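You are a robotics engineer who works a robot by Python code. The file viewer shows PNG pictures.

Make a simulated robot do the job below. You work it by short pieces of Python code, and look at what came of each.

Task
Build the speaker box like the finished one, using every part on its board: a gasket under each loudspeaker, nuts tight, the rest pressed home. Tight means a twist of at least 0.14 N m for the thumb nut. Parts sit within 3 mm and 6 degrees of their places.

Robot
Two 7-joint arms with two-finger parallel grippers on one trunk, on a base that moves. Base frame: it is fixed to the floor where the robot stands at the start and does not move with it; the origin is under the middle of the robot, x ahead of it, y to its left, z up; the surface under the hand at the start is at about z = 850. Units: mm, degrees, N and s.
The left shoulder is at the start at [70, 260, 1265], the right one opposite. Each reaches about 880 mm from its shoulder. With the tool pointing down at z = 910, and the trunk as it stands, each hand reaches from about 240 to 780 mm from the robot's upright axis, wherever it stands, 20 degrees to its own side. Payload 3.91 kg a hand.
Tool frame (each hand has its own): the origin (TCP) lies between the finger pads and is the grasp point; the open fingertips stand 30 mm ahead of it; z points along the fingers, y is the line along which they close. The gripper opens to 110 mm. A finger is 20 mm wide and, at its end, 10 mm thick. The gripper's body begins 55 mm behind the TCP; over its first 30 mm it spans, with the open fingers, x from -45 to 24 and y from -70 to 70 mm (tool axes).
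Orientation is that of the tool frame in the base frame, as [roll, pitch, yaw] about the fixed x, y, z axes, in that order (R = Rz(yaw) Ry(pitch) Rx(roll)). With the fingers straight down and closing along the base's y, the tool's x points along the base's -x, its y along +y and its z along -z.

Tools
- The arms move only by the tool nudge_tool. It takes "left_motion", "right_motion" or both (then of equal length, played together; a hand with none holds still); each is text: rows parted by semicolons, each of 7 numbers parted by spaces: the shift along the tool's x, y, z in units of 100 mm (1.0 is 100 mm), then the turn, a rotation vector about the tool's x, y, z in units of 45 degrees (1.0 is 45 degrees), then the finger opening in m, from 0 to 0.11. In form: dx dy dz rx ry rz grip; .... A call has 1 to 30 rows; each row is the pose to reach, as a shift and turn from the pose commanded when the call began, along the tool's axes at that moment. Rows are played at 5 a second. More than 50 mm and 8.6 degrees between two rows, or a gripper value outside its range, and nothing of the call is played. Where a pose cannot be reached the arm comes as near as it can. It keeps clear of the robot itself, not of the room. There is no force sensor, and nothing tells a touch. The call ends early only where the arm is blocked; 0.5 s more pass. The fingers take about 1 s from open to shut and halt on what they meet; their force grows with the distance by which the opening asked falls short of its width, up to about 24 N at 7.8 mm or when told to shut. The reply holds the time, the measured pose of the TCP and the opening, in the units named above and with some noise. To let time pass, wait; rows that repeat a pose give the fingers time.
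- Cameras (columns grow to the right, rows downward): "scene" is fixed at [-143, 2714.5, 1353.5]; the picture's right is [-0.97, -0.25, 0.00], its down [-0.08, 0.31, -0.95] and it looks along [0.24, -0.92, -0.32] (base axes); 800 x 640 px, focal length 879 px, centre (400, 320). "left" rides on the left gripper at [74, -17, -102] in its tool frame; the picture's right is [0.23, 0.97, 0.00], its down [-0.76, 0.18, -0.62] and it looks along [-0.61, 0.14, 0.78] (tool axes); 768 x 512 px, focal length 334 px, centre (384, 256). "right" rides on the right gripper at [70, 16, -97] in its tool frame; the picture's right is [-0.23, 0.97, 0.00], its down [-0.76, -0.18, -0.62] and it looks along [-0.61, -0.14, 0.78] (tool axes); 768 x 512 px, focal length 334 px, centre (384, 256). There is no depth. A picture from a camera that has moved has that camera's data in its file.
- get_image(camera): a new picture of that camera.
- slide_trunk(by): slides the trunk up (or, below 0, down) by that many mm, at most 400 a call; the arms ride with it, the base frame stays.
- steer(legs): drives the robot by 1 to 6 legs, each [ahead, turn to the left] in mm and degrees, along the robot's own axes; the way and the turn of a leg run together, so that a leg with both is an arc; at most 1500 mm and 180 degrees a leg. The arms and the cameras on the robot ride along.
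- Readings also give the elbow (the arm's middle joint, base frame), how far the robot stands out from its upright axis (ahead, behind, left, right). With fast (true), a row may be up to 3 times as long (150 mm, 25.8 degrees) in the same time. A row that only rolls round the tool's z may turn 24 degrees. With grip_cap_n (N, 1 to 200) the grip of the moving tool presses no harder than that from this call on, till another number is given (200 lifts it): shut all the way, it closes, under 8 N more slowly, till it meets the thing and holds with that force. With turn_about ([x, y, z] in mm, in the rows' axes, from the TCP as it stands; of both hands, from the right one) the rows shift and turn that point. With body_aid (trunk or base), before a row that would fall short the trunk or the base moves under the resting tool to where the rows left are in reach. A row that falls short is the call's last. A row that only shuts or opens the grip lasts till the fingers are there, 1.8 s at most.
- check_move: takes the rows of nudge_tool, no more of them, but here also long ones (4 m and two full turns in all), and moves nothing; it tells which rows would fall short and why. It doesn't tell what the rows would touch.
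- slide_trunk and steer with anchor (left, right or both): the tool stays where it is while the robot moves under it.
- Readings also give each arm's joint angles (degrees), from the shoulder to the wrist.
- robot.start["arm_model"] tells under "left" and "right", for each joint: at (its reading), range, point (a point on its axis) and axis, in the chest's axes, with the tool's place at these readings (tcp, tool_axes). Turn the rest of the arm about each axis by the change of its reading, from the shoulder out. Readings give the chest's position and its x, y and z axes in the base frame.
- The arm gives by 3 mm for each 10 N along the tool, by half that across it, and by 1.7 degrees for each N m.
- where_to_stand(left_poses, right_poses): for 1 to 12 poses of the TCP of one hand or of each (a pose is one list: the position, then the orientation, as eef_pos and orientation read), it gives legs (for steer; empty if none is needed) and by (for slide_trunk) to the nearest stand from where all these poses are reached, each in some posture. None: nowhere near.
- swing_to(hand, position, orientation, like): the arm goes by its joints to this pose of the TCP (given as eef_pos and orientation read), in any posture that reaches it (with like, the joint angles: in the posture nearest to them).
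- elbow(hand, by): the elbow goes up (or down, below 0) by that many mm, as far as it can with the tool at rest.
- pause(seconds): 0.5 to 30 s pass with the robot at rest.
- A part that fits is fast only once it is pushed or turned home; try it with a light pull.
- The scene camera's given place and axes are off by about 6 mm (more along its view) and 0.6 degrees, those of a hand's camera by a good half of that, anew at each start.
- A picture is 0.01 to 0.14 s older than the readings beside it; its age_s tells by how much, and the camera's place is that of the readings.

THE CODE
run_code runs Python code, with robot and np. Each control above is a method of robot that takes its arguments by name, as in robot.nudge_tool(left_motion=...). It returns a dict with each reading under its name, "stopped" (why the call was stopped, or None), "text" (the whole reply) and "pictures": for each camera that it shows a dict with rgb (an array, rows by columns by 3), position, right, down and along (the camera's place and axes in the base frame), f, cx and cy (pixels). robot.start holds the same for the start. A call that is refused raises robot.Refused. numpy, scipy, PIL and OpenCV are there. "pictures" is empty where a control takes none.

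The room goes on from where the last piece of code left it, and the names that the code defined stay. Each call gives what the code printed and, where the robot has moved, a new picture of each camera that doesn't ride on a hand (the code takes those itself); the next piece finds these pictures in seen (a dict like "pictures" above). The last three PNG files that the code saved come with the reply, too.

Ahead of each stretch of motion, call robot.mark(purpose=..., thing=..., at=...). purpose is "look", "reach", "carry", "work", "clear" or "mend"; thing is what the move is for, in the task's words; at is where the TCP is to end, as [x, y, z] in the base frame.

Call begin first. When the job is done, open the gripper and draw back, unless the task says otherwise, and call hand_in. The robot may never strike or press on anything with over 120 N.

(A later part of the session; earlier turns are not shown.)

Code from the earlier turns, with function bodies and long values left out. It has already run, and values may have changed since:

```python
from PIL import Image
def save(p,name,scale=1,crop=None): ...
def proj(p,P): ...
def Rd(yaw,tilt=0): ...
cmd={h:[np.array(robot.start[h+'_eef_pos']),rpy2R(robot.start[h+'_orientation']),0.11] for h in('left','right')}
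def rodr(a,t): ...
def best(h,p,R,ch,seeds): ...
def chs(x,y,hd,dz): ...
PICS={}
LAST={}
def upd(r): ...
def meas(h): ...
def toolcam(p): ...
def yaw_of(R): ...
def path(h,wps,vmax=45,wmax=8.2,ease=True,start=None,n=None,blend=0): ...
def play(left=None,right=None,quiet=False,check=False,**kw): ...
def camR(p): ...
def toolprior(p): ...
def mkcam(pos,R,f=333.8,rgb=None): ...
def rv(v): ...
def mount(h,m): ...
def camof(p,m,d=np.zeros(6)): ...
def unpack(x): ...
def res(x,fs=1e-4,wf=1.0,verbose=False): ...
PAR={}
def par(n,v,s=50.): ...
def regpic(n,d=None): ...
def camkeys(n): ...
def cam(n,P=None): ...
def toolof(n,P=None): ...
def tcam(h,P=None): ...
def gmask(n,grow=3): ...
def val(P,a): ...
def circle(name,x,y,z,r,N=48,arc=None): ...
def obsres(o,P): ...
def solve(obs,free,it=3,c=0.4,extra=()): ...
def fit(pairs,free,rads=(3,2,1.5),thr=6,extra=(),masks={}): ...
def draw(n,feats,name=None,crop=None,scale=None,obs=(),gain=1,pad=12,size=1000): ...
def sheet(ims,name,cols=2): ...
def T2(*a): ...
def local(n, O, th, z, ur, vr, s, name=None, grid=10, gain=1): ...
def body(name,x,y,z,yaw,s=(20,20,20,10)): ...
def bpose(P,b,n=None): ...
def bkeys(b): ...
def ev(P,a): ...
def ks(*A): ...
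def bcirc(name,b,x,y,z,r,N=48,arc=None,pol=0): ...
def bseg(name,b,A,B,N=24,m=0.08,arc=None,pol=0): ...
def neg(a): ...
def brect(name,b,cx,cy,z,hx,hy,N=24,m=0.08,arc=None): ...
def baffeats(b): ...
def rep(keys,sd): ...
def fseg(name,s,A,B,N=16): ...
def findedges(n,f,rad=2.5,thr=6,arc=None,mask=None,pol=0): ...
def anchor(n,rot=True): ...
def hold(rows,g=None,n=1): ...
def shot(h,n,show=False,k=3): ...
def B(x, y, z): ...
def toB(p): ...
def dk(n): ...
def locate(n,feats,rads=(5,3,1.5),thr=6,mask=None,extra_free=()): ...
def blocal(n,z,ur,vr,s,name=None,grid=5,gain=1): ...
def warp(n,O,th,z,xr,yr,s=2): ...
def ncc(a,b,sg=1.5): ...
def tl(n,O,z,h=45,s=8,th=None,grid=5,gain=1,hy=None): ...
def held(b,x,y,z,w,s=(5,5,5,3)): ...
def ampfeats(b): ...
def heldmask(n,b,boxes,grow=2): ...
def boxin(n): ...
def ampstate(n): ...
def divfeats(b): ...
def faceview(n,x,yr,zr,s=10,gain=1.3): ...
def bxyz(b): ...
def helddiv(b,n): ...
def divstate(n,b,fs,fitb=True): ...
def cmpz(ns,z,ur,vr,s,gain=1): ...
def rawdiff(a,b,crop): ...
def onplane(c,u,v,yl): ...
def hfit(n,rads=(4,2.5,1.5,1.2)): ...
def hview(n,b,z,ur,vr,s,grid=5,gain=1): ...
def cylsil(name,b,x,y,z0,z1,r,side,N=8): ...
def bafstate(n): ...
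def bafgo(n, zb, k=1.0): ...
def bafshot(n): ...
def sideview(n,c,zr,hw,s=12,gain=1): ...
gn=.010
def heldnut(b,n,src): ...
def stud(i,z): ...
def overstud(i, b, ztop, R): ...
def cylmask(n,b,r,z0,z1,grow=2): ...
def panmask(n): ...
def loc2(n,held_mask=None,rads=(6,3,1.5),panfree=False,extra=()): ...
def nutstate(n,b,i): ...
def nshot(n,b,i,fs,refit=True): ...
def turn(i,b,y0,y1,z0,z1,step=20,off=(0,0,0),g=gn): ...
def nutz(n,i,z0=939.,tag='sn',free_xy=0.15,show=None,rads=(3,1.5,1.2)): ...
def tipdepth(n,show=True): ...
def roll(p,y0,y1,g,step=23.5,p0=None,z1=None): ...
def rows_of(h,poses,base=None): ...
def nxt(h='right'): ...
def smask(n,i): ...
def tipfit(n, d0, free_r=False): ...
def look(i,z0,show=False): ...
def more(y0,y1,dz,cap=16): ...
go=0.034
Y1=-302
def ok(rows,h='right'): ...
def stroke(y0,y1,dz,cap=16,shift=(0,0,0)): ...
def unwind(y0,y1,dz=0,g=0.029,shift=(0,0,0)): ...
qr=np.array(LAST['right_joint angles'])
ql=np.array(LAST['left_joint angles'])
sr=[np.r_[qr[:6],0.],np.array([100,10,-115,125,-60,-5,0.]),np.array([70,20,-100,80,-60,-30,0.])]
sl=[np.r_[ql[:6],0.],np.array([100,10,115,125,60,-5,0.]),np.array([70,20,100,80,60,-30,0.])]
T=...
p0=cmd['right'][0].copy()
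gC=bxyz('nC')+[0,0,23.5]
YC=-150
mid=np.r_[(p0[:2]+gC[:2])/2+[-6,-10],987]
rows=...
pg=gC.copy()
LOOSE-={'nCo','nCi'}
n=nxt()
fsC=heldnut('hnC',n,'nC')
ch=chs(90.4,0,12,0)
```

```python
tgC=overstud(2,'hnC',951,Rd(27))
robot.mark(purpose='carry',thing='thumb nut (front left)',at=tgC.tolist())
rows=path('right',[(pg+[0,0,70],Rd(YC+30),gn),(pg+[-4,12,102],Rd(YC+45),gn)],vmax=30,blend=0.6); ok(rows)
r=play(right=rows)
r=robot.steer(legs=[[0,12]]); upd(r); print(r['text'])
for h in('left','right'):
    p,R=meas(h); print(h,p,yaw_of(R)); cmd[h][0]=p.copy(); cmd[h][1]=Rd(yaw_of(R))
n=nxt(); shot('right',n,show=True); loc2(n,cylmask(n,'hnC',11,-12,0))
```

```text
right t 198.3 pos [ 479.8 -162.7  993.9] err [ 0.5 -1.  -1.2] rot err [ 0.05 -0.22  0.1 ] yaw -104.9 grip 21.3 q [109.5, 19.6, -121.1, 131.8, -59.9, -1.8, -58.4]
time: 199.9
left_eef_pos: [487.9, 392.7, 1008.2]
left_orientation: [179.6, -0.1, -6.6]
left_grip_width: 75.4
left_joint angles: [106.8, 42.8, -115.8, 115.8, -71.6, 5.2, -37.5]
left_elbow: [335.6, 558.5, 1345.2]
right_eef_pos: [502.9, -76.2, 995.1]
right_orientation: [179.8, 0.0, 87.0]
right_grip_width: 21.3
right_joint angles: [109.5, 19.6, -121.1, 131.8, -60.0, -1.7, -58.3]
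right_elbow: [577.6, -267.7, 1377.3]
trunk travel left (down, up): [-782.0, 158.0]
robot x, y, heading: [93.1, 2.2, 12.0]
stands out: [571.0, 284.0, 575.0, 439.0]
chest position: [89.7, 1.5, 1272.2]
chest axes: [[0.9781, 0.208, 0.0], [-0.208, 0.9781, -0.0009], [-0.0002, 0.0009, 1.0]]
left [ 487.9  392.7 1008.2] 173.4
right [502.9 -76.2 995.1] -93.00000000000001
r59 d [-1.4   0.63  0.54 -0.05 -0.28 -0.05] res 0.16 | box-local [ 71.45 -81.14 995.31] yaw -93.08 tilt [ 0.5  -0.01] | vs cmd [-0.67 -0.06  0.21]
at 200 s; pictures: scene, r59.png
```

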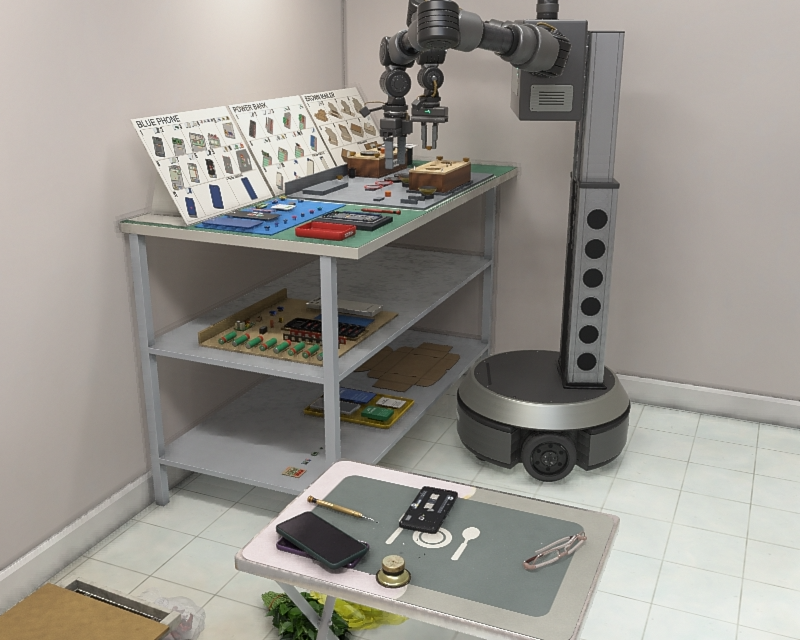

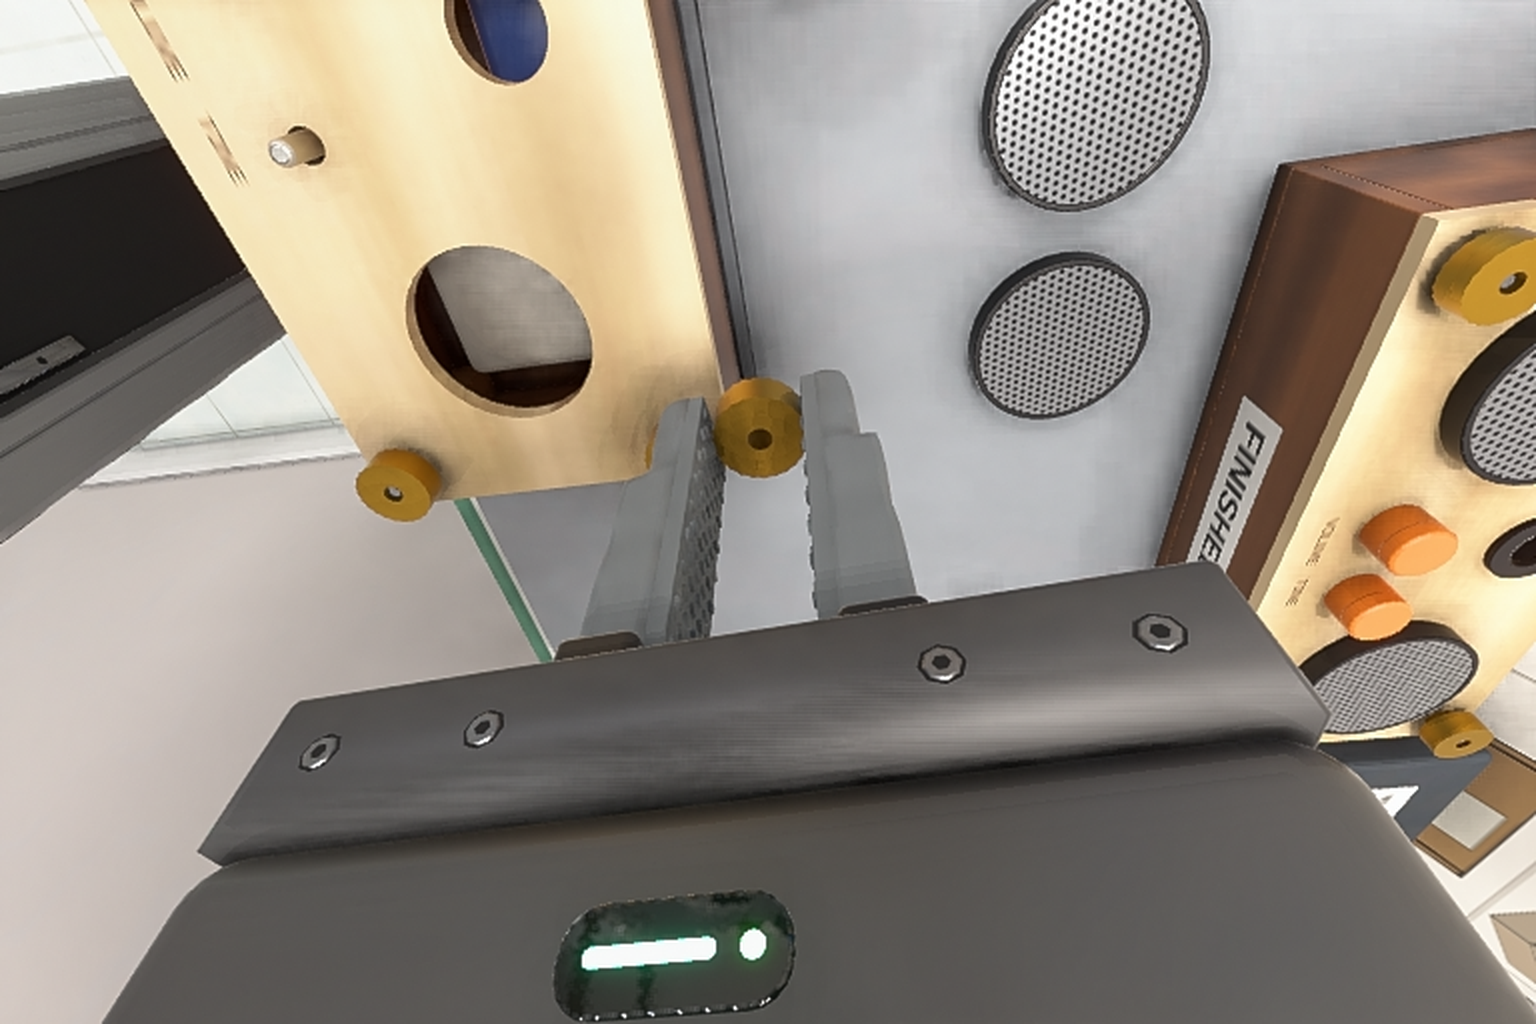

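```python
anchor(n)
p0=cmd['right'][0].copy(); Y0=26
tgC=overstud(2,'hnC',951,Rd(Y0))
rows=path('right',[(tgC+[8,-20,14],Rd(Y0-20),gn),(tgC,Rd(Y0),gn)],vmax=35,blend=1.0); print(len(rows)); ok(rows)
r=play(right=rows)
n=nxt(); nshot(n,'hnC',2,fsC); save(PICS[n],n+'.png',2)
```

```text
anchor right [-0.67 -0.06  0.21] [-0.01 -0.5  -0.08]
17
right t 203.7 pos [414.4 125.5 972.7] err [-0.1 -1.2 -1.6] rot err [ 0.18  0.31 -0.1 ] yaw 25.9 grip 21.3 q [107.8, -15.6, -115.6, 111.8, -55.5, 5.6, -158.8]
r60 d [-0.74  0.66 -0.04 -0.13 -0.18 -0.08] res 0.16 | box-local [-45.03 105.9  973.49] yaw 25.77 tilt [-0.17 -0.03] | vs cmd [ 0.01 -0.88 -0.81]
   hnC_x 0.44(0.17), hnC_y -0.24(0.08), hnC_z -23.21(0.24)
   nut bottom off stud [-0.05 -0.89] top z 950.28 (above panel 25.14)
at 204 s; pictures: scene, r60.png
```

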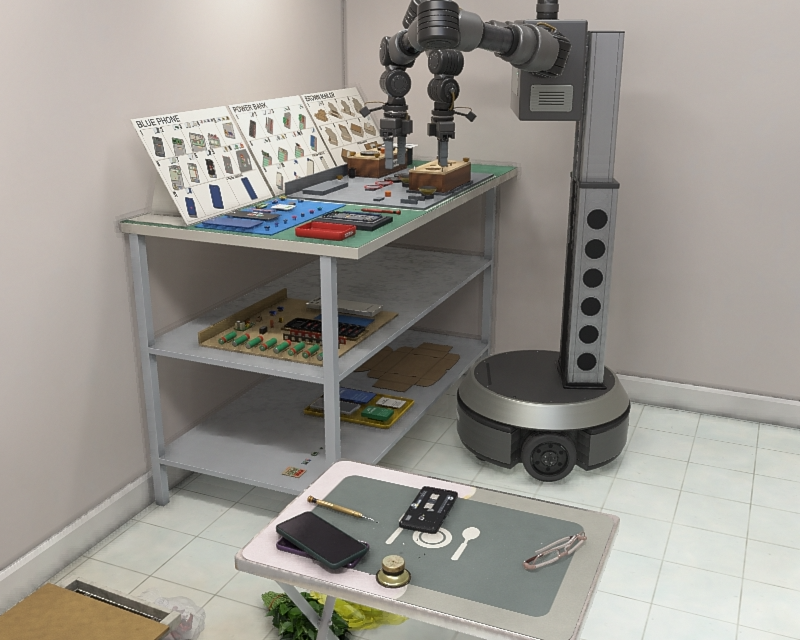

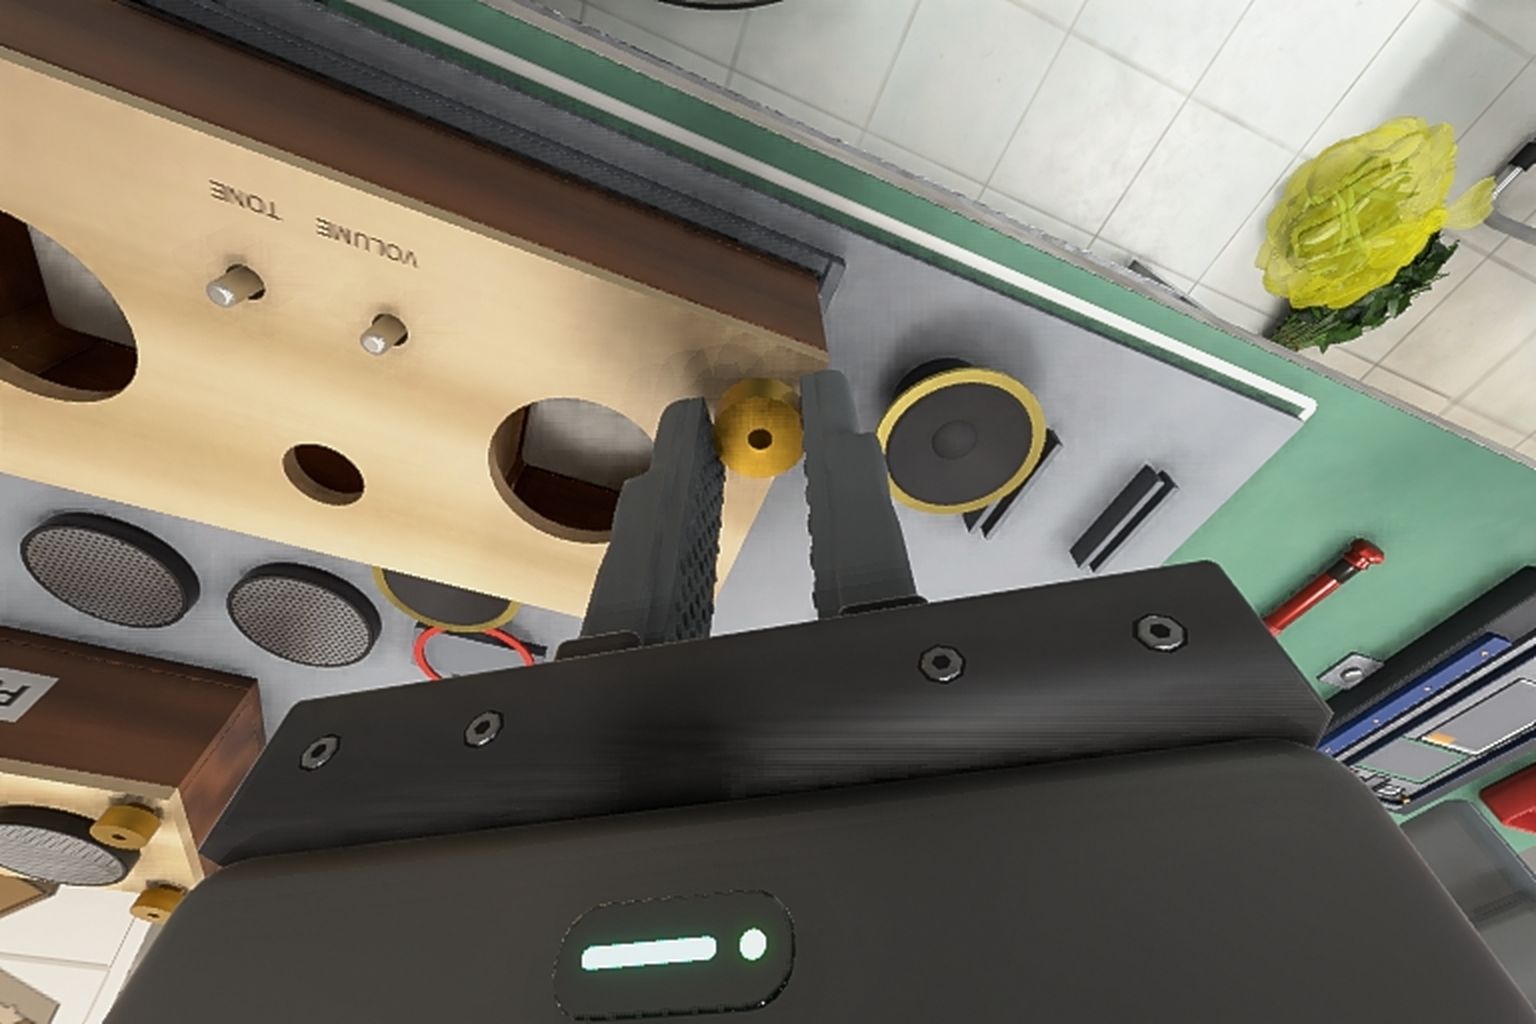

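```python
anchor(n); Y0=29
def nutoff(n,b,i):
    o,R=bpose(PAR,b,n); e=o+R@[0,0,-12.5]; return (e-stud(i,e[2]))[:2]
tg=overstud(2,'hnC',947.6,Rd(Y0))+[0,0.2,0]
r=play(right=path('right',[(tg,Rd(Y0),gn)],vmax=10,n=2))
n=nxt(); nshot(n,'hnC',2,fsC); e=nutoff(n,'hnC',2)-[-0.1,0.2]; print(e)
if np.linalg.norm(e)<0.8:
    p=cmd['right'][0]+np.r_[-0.7*e,0]; dz=bpose(PAR,'hnC',n)[0][2]-939.8
    r=play(right=[(p+[0,0,-dz*f],Rd(Y0),gn) for f in(0.16,0.52,0.83,1)])
    n=nxt(); nshot(n,'hnC',2,fsC); sheet([nutz(n,2,941),tipdepth(n)],'a.png'); print(tipfit(n,5))
```

```text
anchor right [ 0.01 -0.88 -0.81] [-0.03  0.17 -0.23]
right t 204.5 pos [415.4 126.  971.2] err [ 0.8 -0.9  0.4] rot err [ 0.14 -0.04  0.1 ] yaw 29.1 grip 21.3 q [107.9, -16.0, -116.0, 111.7, -55.2, 5.1, -161.9]
r61 d [-0.56  1.24 -0.85  0.02 -0.18 -0.12] res 0.17 | box-local [-44.97 106.78 971.39] yaw 29.06 tilt [0.27 0.06] | vs cmd [ 0.11 -0.16  0.58]
   hnC_x 0.40(0.17), hnC_y -0.25(0.08), hnC_z -23.13(0.24)
   nut bottom off stud [0.23 0.09] top z 948.26 (above panel 23.12)
[ 0.33914814 -0.14711352]
right t 205.6 pos [415.4 126.4 964.4] err [ 1.1 -0.6  2.1] rot err [ 0.14 -0.04  0.1 ] yaw 29.1 grip 21.3 q [106.8, -16.4, -116.9, 111.1, -55.0, 4.3, -162.3]
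r62 d [-0.74  1.37 -0.94 -0.05 -0.18 -0.05] res 0.17 | box-local [-44.66 107.04 962.93] yaw 29.14 tilt [0.23 0.02] | vs cmd [ 0.69 -0.05  0.59]
   hnC_x 0.41(0.18), hnC_y -0.25(0.07), hnC_z -23.05(0.24)
   nut bottom off stud [0.52 0.32] top z 939.88 (above panel 14.74)
r62 nut above panel 15.59 off [-0.04  0.05] in hand [ -0.17  -0.14 -22.2 ] hand z 962.93 res 0.11
4.77853055440028
at 206 s; pictures: scene, a.png
```

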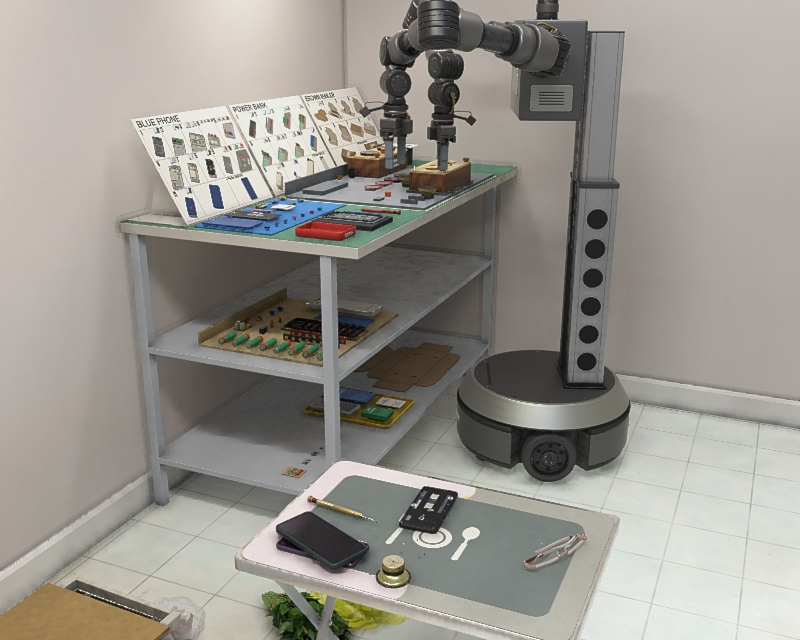

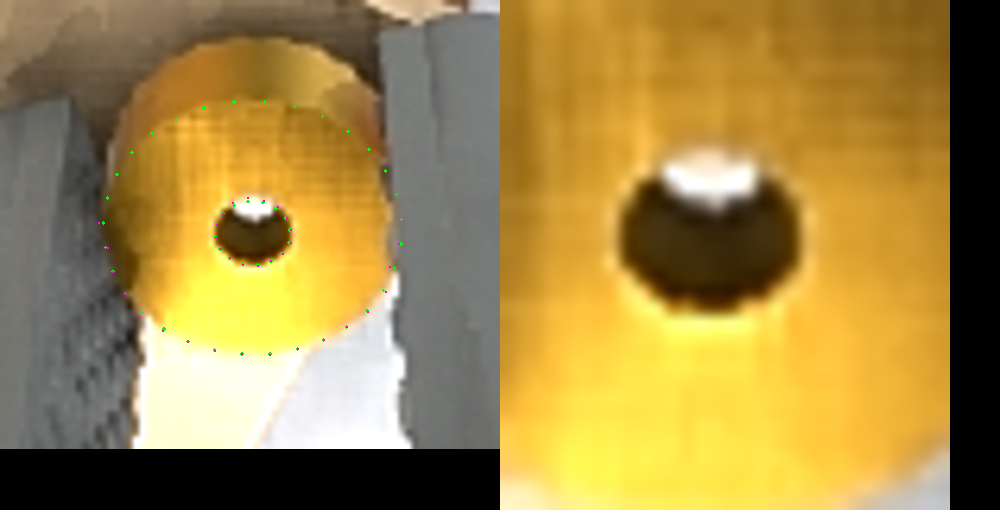

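```python
Y1=Y0-329
robot.mark(purpose='work',thing='thumb nut (front left)',at=(cmd['right'][0]-[0,0,3]).tolist())
p=cmd['right'][0].copy(); rows=roll(p+[0,0,-0.9],Y0,Y1,gn,step=22.1,p0=p); ok(rows)
r=play(right=rows,grip_cap_n=16)
A=look(2,940.3); sheet(A,'a.png')
```

```text
right t 209.1 pos [415.2 125.7 962. ] err [ 0.9 -1.3  0.6] rot err [-0.1  -0.17  0.1 ] yaw 60.1 grip 19.9 q [95.2, -12.3, -104.8, 109.6, -73.4, -0.6, 163.1]
r63 d [-0.37  1.48  0.61  0.12 -0.02  0.14] res 0.16 | box-local [-45.18 106.29 962.57] yaw 60.23 tilt [0.15 0.07] | vs cmd [ 0.07 -0.71  1.13]
r63 nut above panel 15.42 off [-0.19  0.18] in hand [  0.7   -0.09 -22.01] hand z 962.57 res 0.16
   twist lag 0.23 tip depth 4.23
at 209 s; pictures: scene, a.png
```

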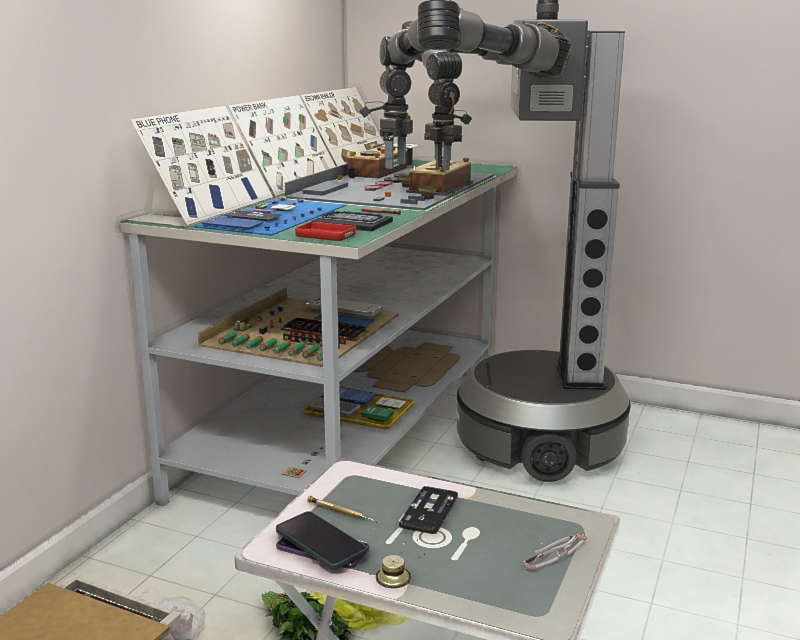

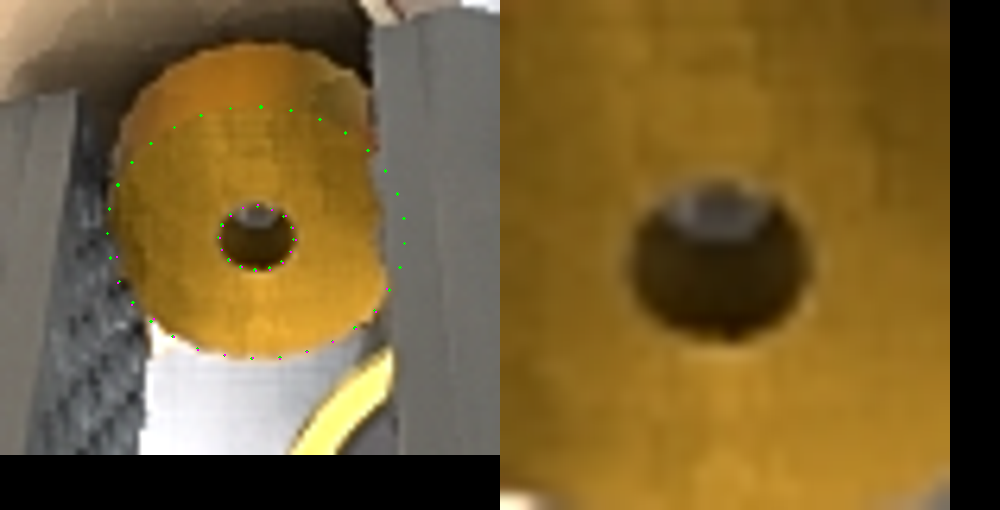

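```python
A=[]
for k in range(3):
    r=unwind(Y1,Y0,dz=0.5 if k==0 else 0,shift=(0,0.4,0) if k==0 else (0,0,0))
    r=stroke(Y0,Y1,0.7)
    A+=look(2,939.8-0.7*k)
sheet(A,'a.png',4)
```

```text
right t 213.0 pos [413.9 126.7 962. ] err [-0.4 -0.7  0.1] rot err [0.17 0.1  0.4 ] yaw 29.4 grip 28.8 q [108.8, -17.2, -118.8, 111.6, -51.8, 4.9, -161.5]
right t 217.2 pos [414.8 126.8 963.1] err [ 0.5 -0.6  1.9] rot err [ 0.09 -0.05  0.1 ] yaw 60.1 grip 19.7 q [97.2, -12.8, -106.5, 109.8, -70.7, 0.5, 163.6]
r64 d [-0.29  0.31 -1.01  0.05 -0.09 -0.02] res 0.15 | box-local [-44.9  106.9  961.48] yaw 60.11 tilt [0.16 0.11] | vs cmd [ 0.44 -0.56  0.23]
r64 nut above panel 14.79 off [-0.15  0.13] in hand [ -0.    -0.11 -21.55] hand z 961.48 res 0.12
   twist lag 0.11 tip depth 3.62
right t 221.1 pos [414.  126.1 963.9] err [-0.3 -1.3  2.7] rot err [0.09 0.05 0.4 ] yaw 29.4 grip 29.0 q [108.5, -17.2, -118.7, 111.4, -52.2, 4.9, -161.7]
right t 225.2 pos [415.  126.6 960.7] err [ 0.7 -0.8  0.2] rot err [-0.14 -0.04  0.2 ] yaw 60.2 grip 19.7 q [95.8, -12.8, -106.3, 109.2, -71.7, -0.4, 163.1]
r65 d [-0.28  0.47  0.41  0.14 -0.05  0.21] res 0.16 | box-local [-44.96 106.99 961.74] yaw 60.40 tilt [0.13 0.06] | vs cmd [ 0.39 -0.46  1.19]
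r65 nut above panel 14.12 off [-0.19  0.16] in hand [ -0.04  -0.15 -22.48] hand z 961.74 res 0.15
   twist lag 0.40 tip depth 2.76
right t 229.3 pos [414.7 128.3 961. ] err [0.4 0.9 0.5] rot err [-0.01  0.22  0.3 ] yaw 29.3 grip 28.9 q [109.3, -18.0, -120.3, 111.2, -49.9, 5.1, -161.3]
right t 233.7 pos [414.1 126.4 960.9] err [-0.2 -1.   1.1] rot err [ 0.12 -0.19  0.3 ] yaw 60.3 grip 19.8 q [95.0, -12.5, -105.2, 109.2, -73.1, -0.8, 162.7]
r66 d [ 0.23  0.98 -0.53  0.05  0.    0.02] res 0.15 | box-local [-44.95 106.9  960.32] yaw 60.34 tilt [0.2  0.13] | vs cmd [ 0.39 -0.55  0.48]
r66 nut above panel 13.45 off [-0.16  0.15] in hand [  0.01  -0.13 -21.73] hand z 960.32 res 0.12
   twist lag 0.34 tip depth 2.30
at 234 s; pictures: scene, a.png
```

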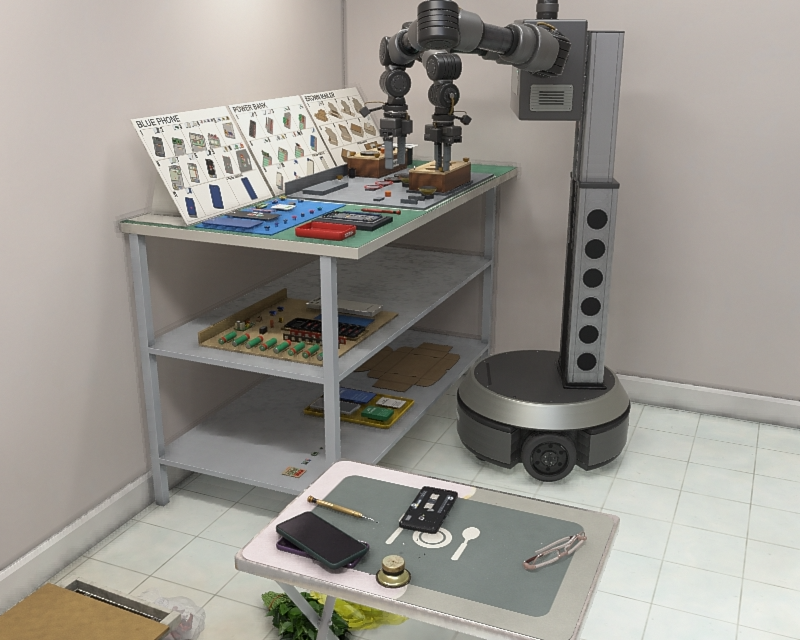

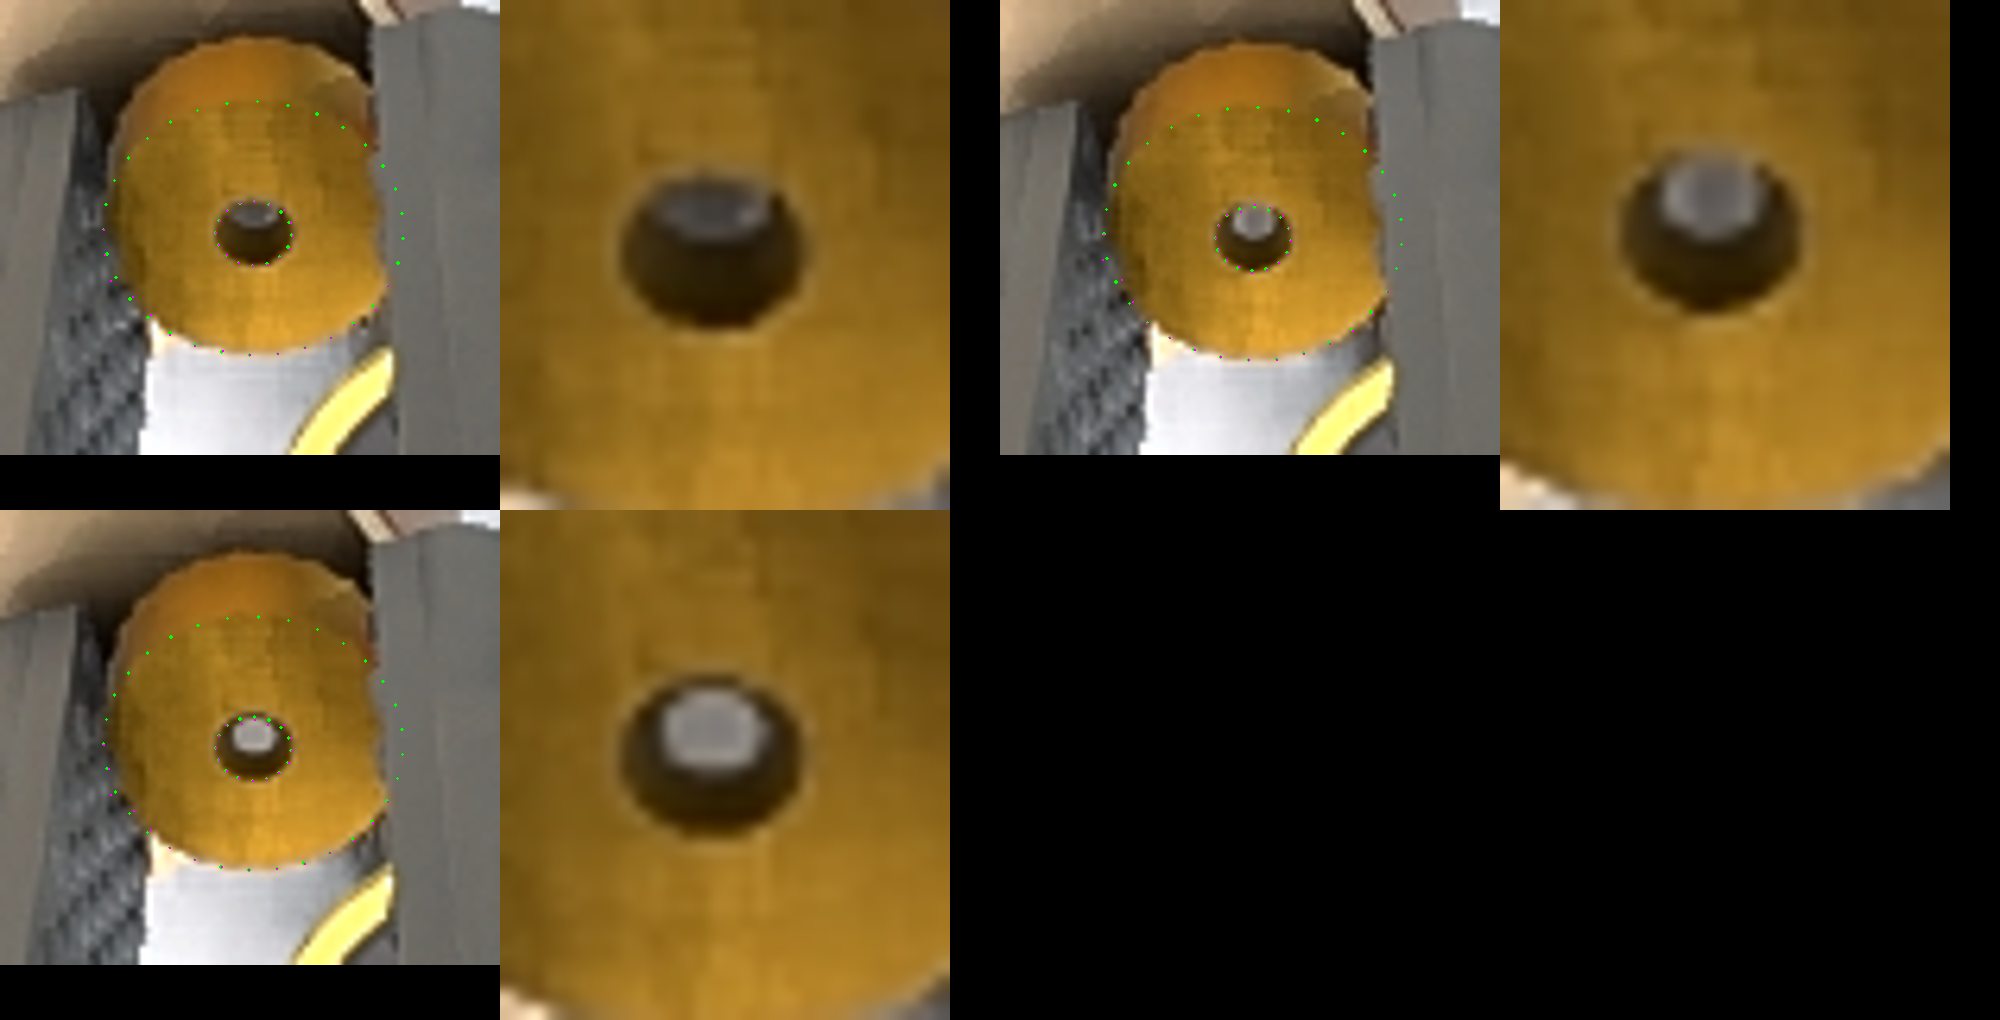

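```python
r=unwind(Y1,Y0)
r=stroke(Y0,Y1+22,0.3)
A=look(2,938.2)
r=more(Y1+22,Y1,0)
A+=look(2,938.2)
sheet(A,'a.png',4)
```

```text
right t 237.8 pos [414.  126.1 960.9] err [-0.3 -1.3  1.1] rot err [0.09 0.05 0.4 ] yaw 29.4 grip 28.9 q [108.0, -17.3, -119.0, 111.0, -52.1, 4.7, -162.1]
right t 242.1 pos [414.6 126.6 961.3] err [ 0.3 -0.8  1.8] rot err [0.01 0.1  0.  ] yaw 82.0 grip 19.9 q [96.1, -12.8, -106.9, 109.2, -70.7, -0.3, 141.0]
r67 d [-0.59  0.49  0.39  0.23 -0.29 -0.14] res 0.13 | box-local [-44.71 107.11 960.49] yaw 81.86 tilt [0.19 0.3 ] | vs cmd [ 0.66 -0.37  0.94]
r67 nut above panel 13.42 off [-0.09  0.04] in hand [ -0.41   0.02 -21.93] hand z 960.49 res 0.12
   twist lag -0.14 tip depth 1.60
right t 242.9 pos [414.1 124.7 961.5] err [-0.2 -2.7  2. ] rot err [0.  0.  0.1] yaw 60.1 grip 21.0 q [94.4, -12.4, -105.1, 109.1, -73.5, -1.1, 162.5]
r68 d [ 0.17  0.78 -0.25  0.1  -0.12  0.04] res 0.14 | box-local [-45.23 106.   960.6 ] yaw 60.24 tilt [0.15 0.13] | vs cmd [-0.02 -1.39  1.06]
r68 nut above panel 13.07 off [-0.17  0.16] in hand [  0.96  -0.06 -22.4 ] hand z 960.60 res 0.18
   twist lag 0.24 tip depth 1.45
at 243 s; pictures: scene, a.png
```

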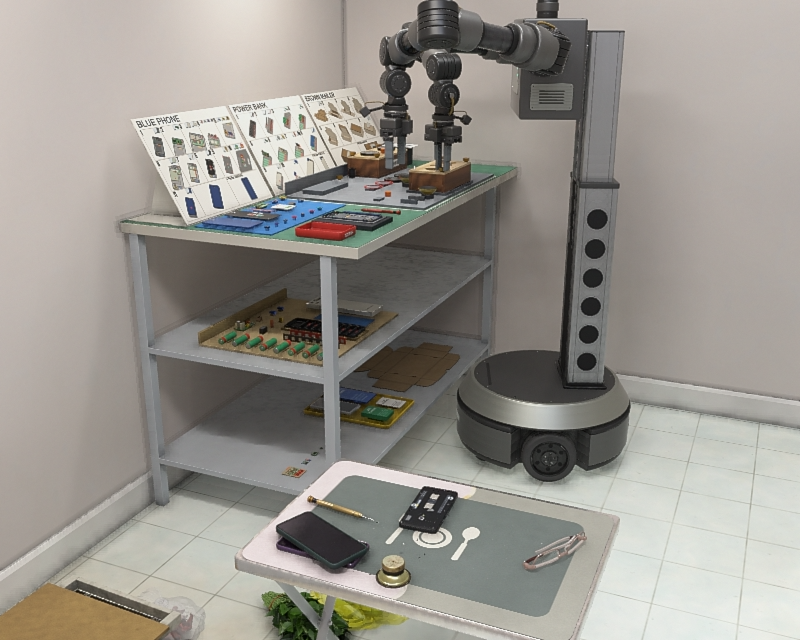

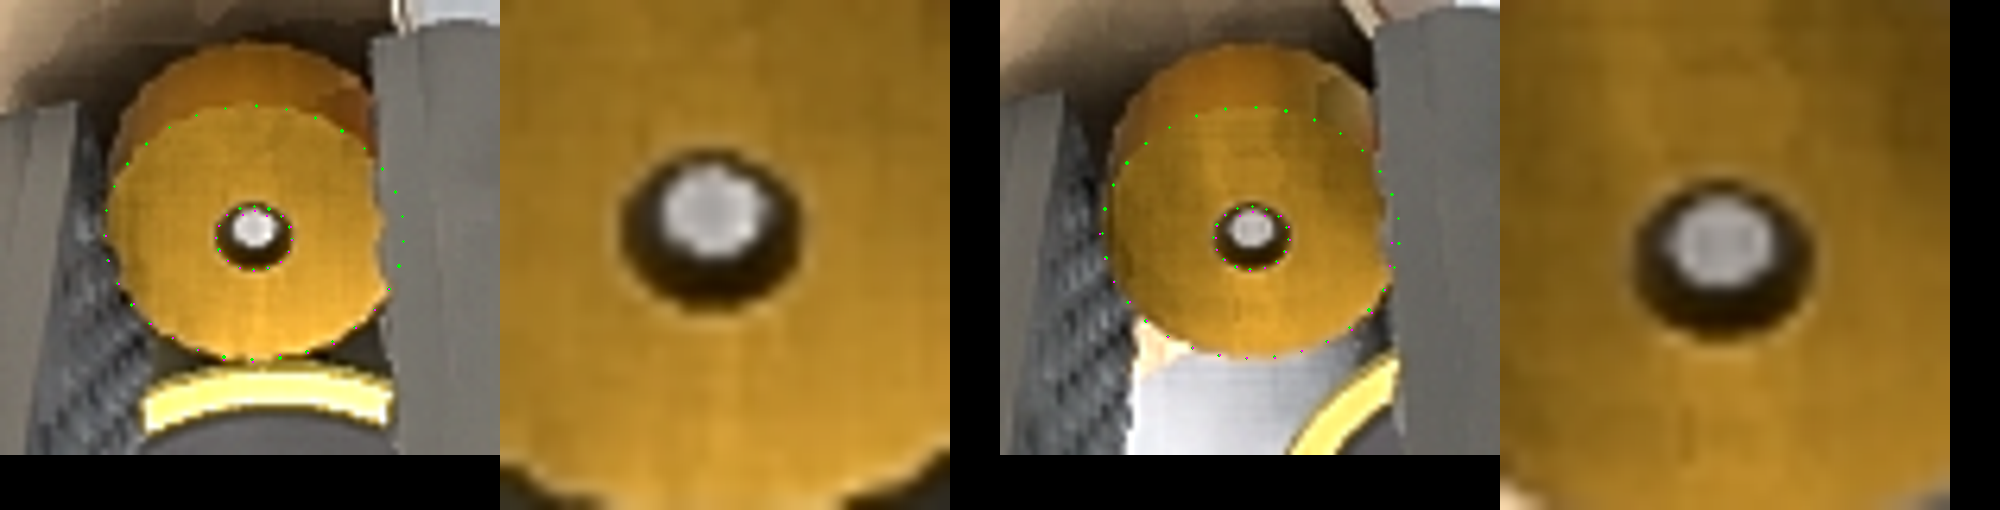

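```python
D=bxyz('nD'); L=[]
for n_,p_ in PICS.items():
    if 'T0' not in p_: continue
    try: c=cam(n_)
    except Exception: continue
    v=D-c['position']; 
    if v@c['along']<20: continue
    uv=proj(c,D[None])[0]
    if 20<uv[0]<748 and 20<uv[1]<492:
        col=p_['rgb'][int(uv[1])-3:int(uv[1])+4,int(uv[0])-3:int(uv[0])+4].reshape(-1,3).mean(0)
        if col[0]>col[2]*1.6: L.append((np.linalg.norm(v),n_,uv.round()))
L.sort(key=lambda t:t[0]); print(L[:10])
ims=[]
for d,n_,uv in L[:4]:
    x0=int(np.clip(uv[0]-130,0,768-260)); y0=int(np.clip(uv[1]-100,0,512-200))
    ims.append(Image.fromarray(PICS[n_]['rgb']).crop((x0,y0,x0+260,y0+200)).resize((910,700),Image.BICUBIC))
sheet(ims,'a.png',2)
print([ (k,round(PAR[k],1)) for k in PAR if 'rail' in k or 'board' in k or 'brd' in k or k.startswith('fin') or k.startswith('port')])
```

```text
[(np.float64(160.85578732455295), 'r17', array([484., 188.])), (np.float64(204.6441308382653), 'r15', array([470., 146.])), (np.float64(459.5999745812729), 'r2', array([736.,  93.])), (np.float64(624.9935826630614), 'r1', array([520., 292.])), (np.float64(671.3262108153065), 'l1', array([256., 291.]))]
[('brd_x', 324.3), ('brd_y', np.float64(-293.0)), ('brd_z', np.float64(855.7)), ('brd_w', np.float64(-8.6)), ('brd_L', 645.0), ('port_x', np.float64(767.1)), ('port_y', np.float64(-79.6)), ('port_z', np.float64(890.0)), ('port_w', 0.0), ('port_r', np.float64(13.9)), ('port_ri', np.float64(7.9)), ('fin_x', np.float64(715.9)), ('fin_y', np.float64(-218.4)), ('fin_z', np.float64(925.4)), ('fin_w', np.float64(-8.5))]
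at 243 s; pictures: a.png
```

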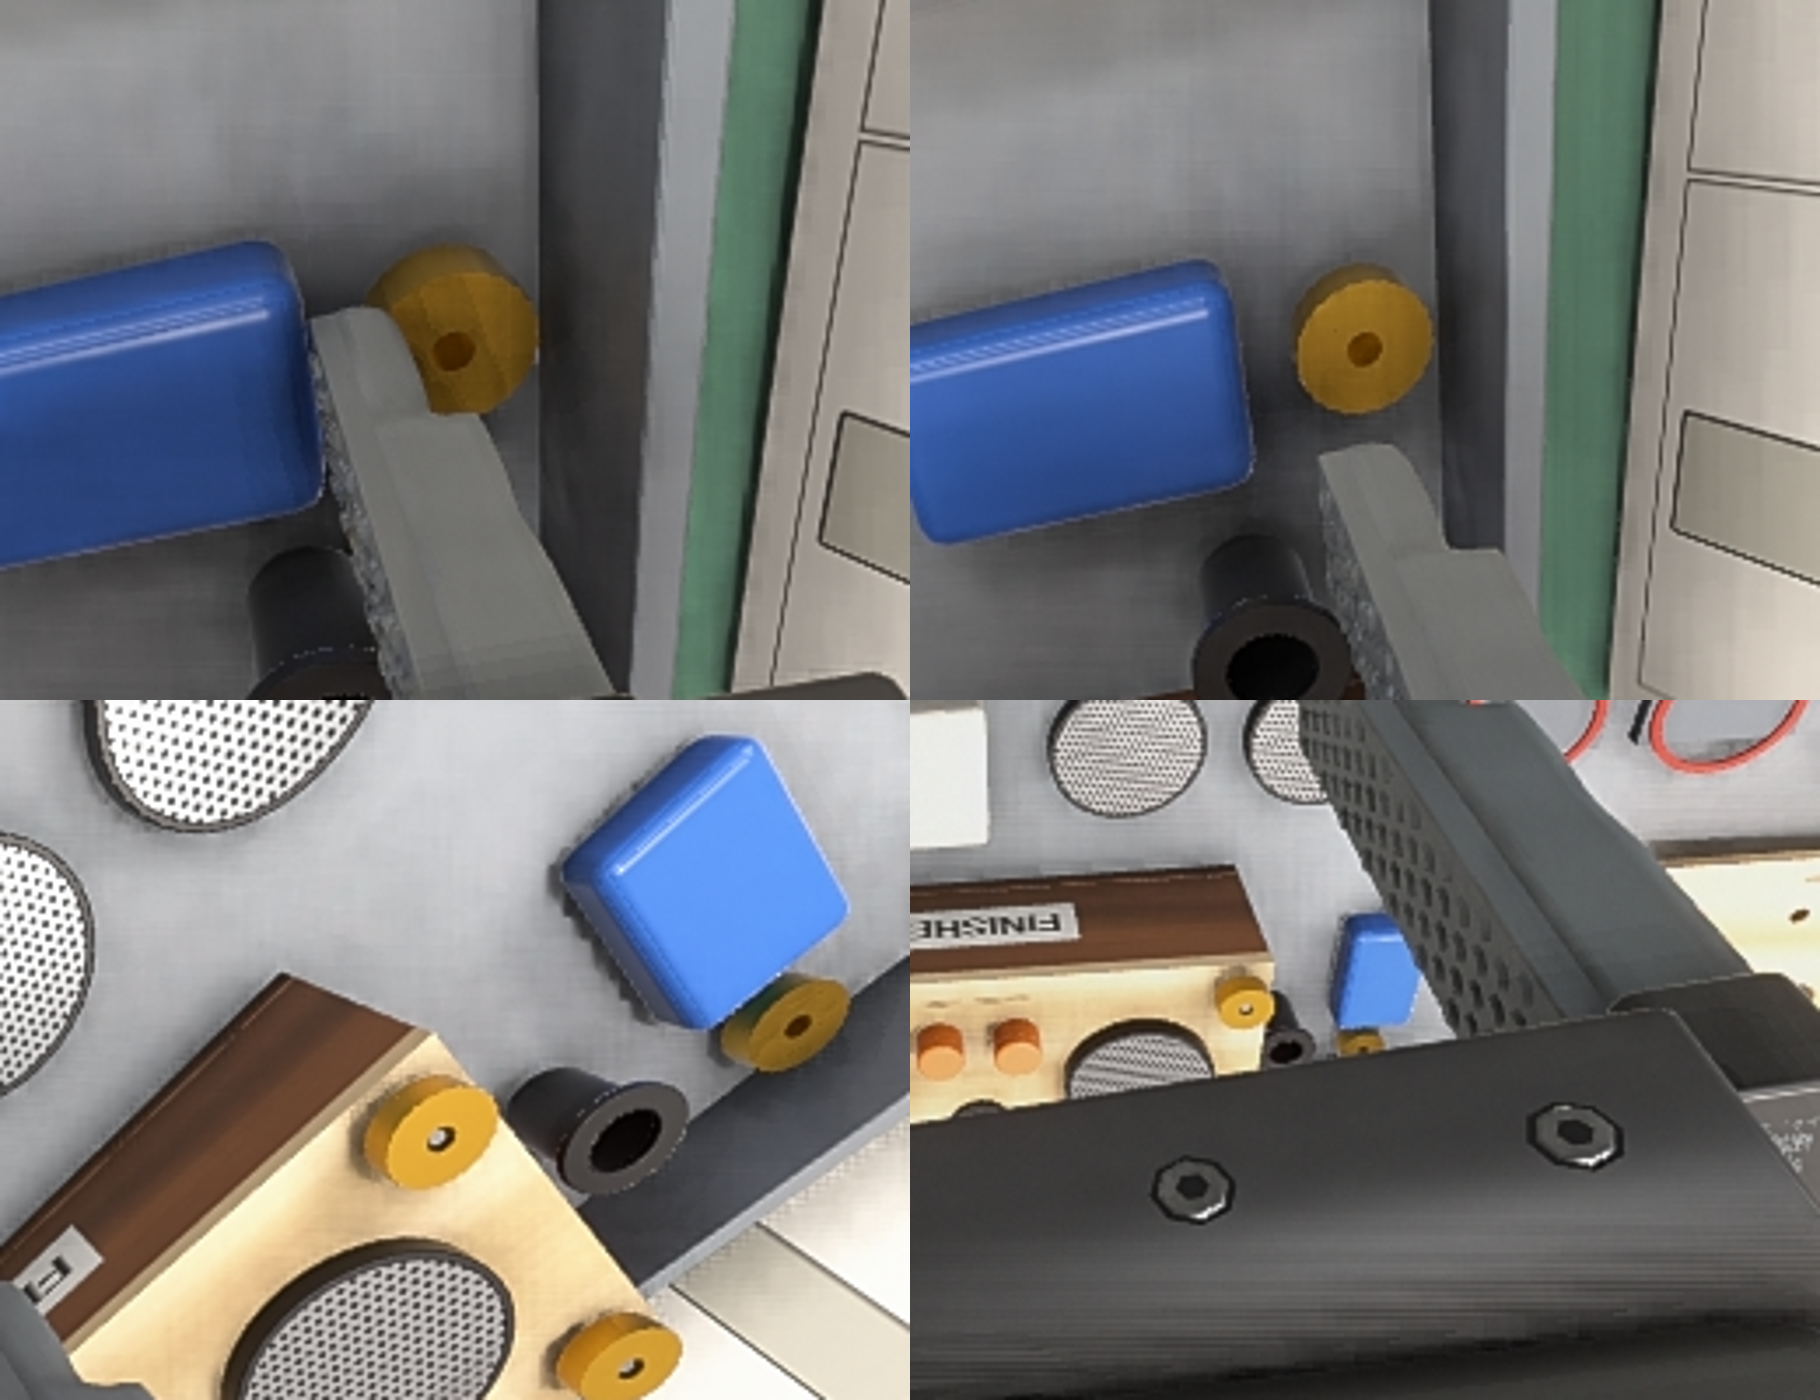

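```python
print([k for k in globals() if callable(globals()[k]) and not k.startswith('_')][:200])
save(PICS['r15'],'a.png',2); save(PICS['r2'],'b.png',2)
for n_ in('r15','r17','r2'): print(n_,np.round(cam(n_)['position'],1),np.round(toolof(n_)[0],1),yaw_of(toolof(n_)[1]))
```

```text
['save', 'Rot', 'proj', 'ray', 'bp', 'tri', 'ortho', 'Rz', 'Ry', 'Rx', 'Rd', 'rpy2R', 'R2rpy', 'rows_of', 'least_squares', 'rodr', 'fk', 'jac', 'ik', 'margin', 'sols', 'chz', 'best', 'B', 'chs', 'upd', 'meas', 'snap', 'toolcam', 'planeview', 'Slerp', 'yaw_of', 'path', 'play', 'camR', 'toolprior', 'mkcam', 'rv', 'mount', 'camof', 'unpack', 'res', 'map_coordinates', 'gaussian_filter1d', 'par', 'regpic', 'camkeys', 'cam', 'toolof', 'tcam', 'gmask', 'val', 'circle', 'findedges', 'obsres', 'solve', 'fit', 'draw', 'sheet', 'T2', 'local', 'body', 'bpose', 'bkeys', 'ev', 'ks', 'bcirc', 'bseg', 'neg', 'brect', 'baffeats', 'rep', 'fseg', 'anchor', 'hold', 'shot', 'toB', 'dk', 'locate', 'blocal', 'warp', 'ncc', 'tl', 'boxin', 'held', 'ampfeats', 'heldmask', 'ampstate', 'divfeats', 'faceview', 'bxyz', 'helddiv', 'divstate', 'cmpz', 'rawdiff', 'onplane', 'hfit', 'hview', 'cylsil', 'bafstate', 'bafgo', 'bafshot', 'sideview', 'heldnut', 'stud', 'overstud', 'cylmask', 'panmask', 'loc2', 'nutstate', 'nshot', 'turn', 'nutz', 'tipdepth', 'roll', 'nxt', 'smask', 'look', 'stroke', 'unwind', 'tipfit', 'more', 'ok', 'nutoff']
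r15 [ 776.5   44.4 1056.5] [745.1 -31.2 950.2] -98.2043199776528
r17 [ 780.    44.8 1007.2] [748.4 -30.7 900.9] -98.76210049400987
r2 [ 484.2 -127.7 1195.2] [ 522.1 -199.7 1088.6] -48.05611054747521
at 243 s; pictures: a.png, b.png
```

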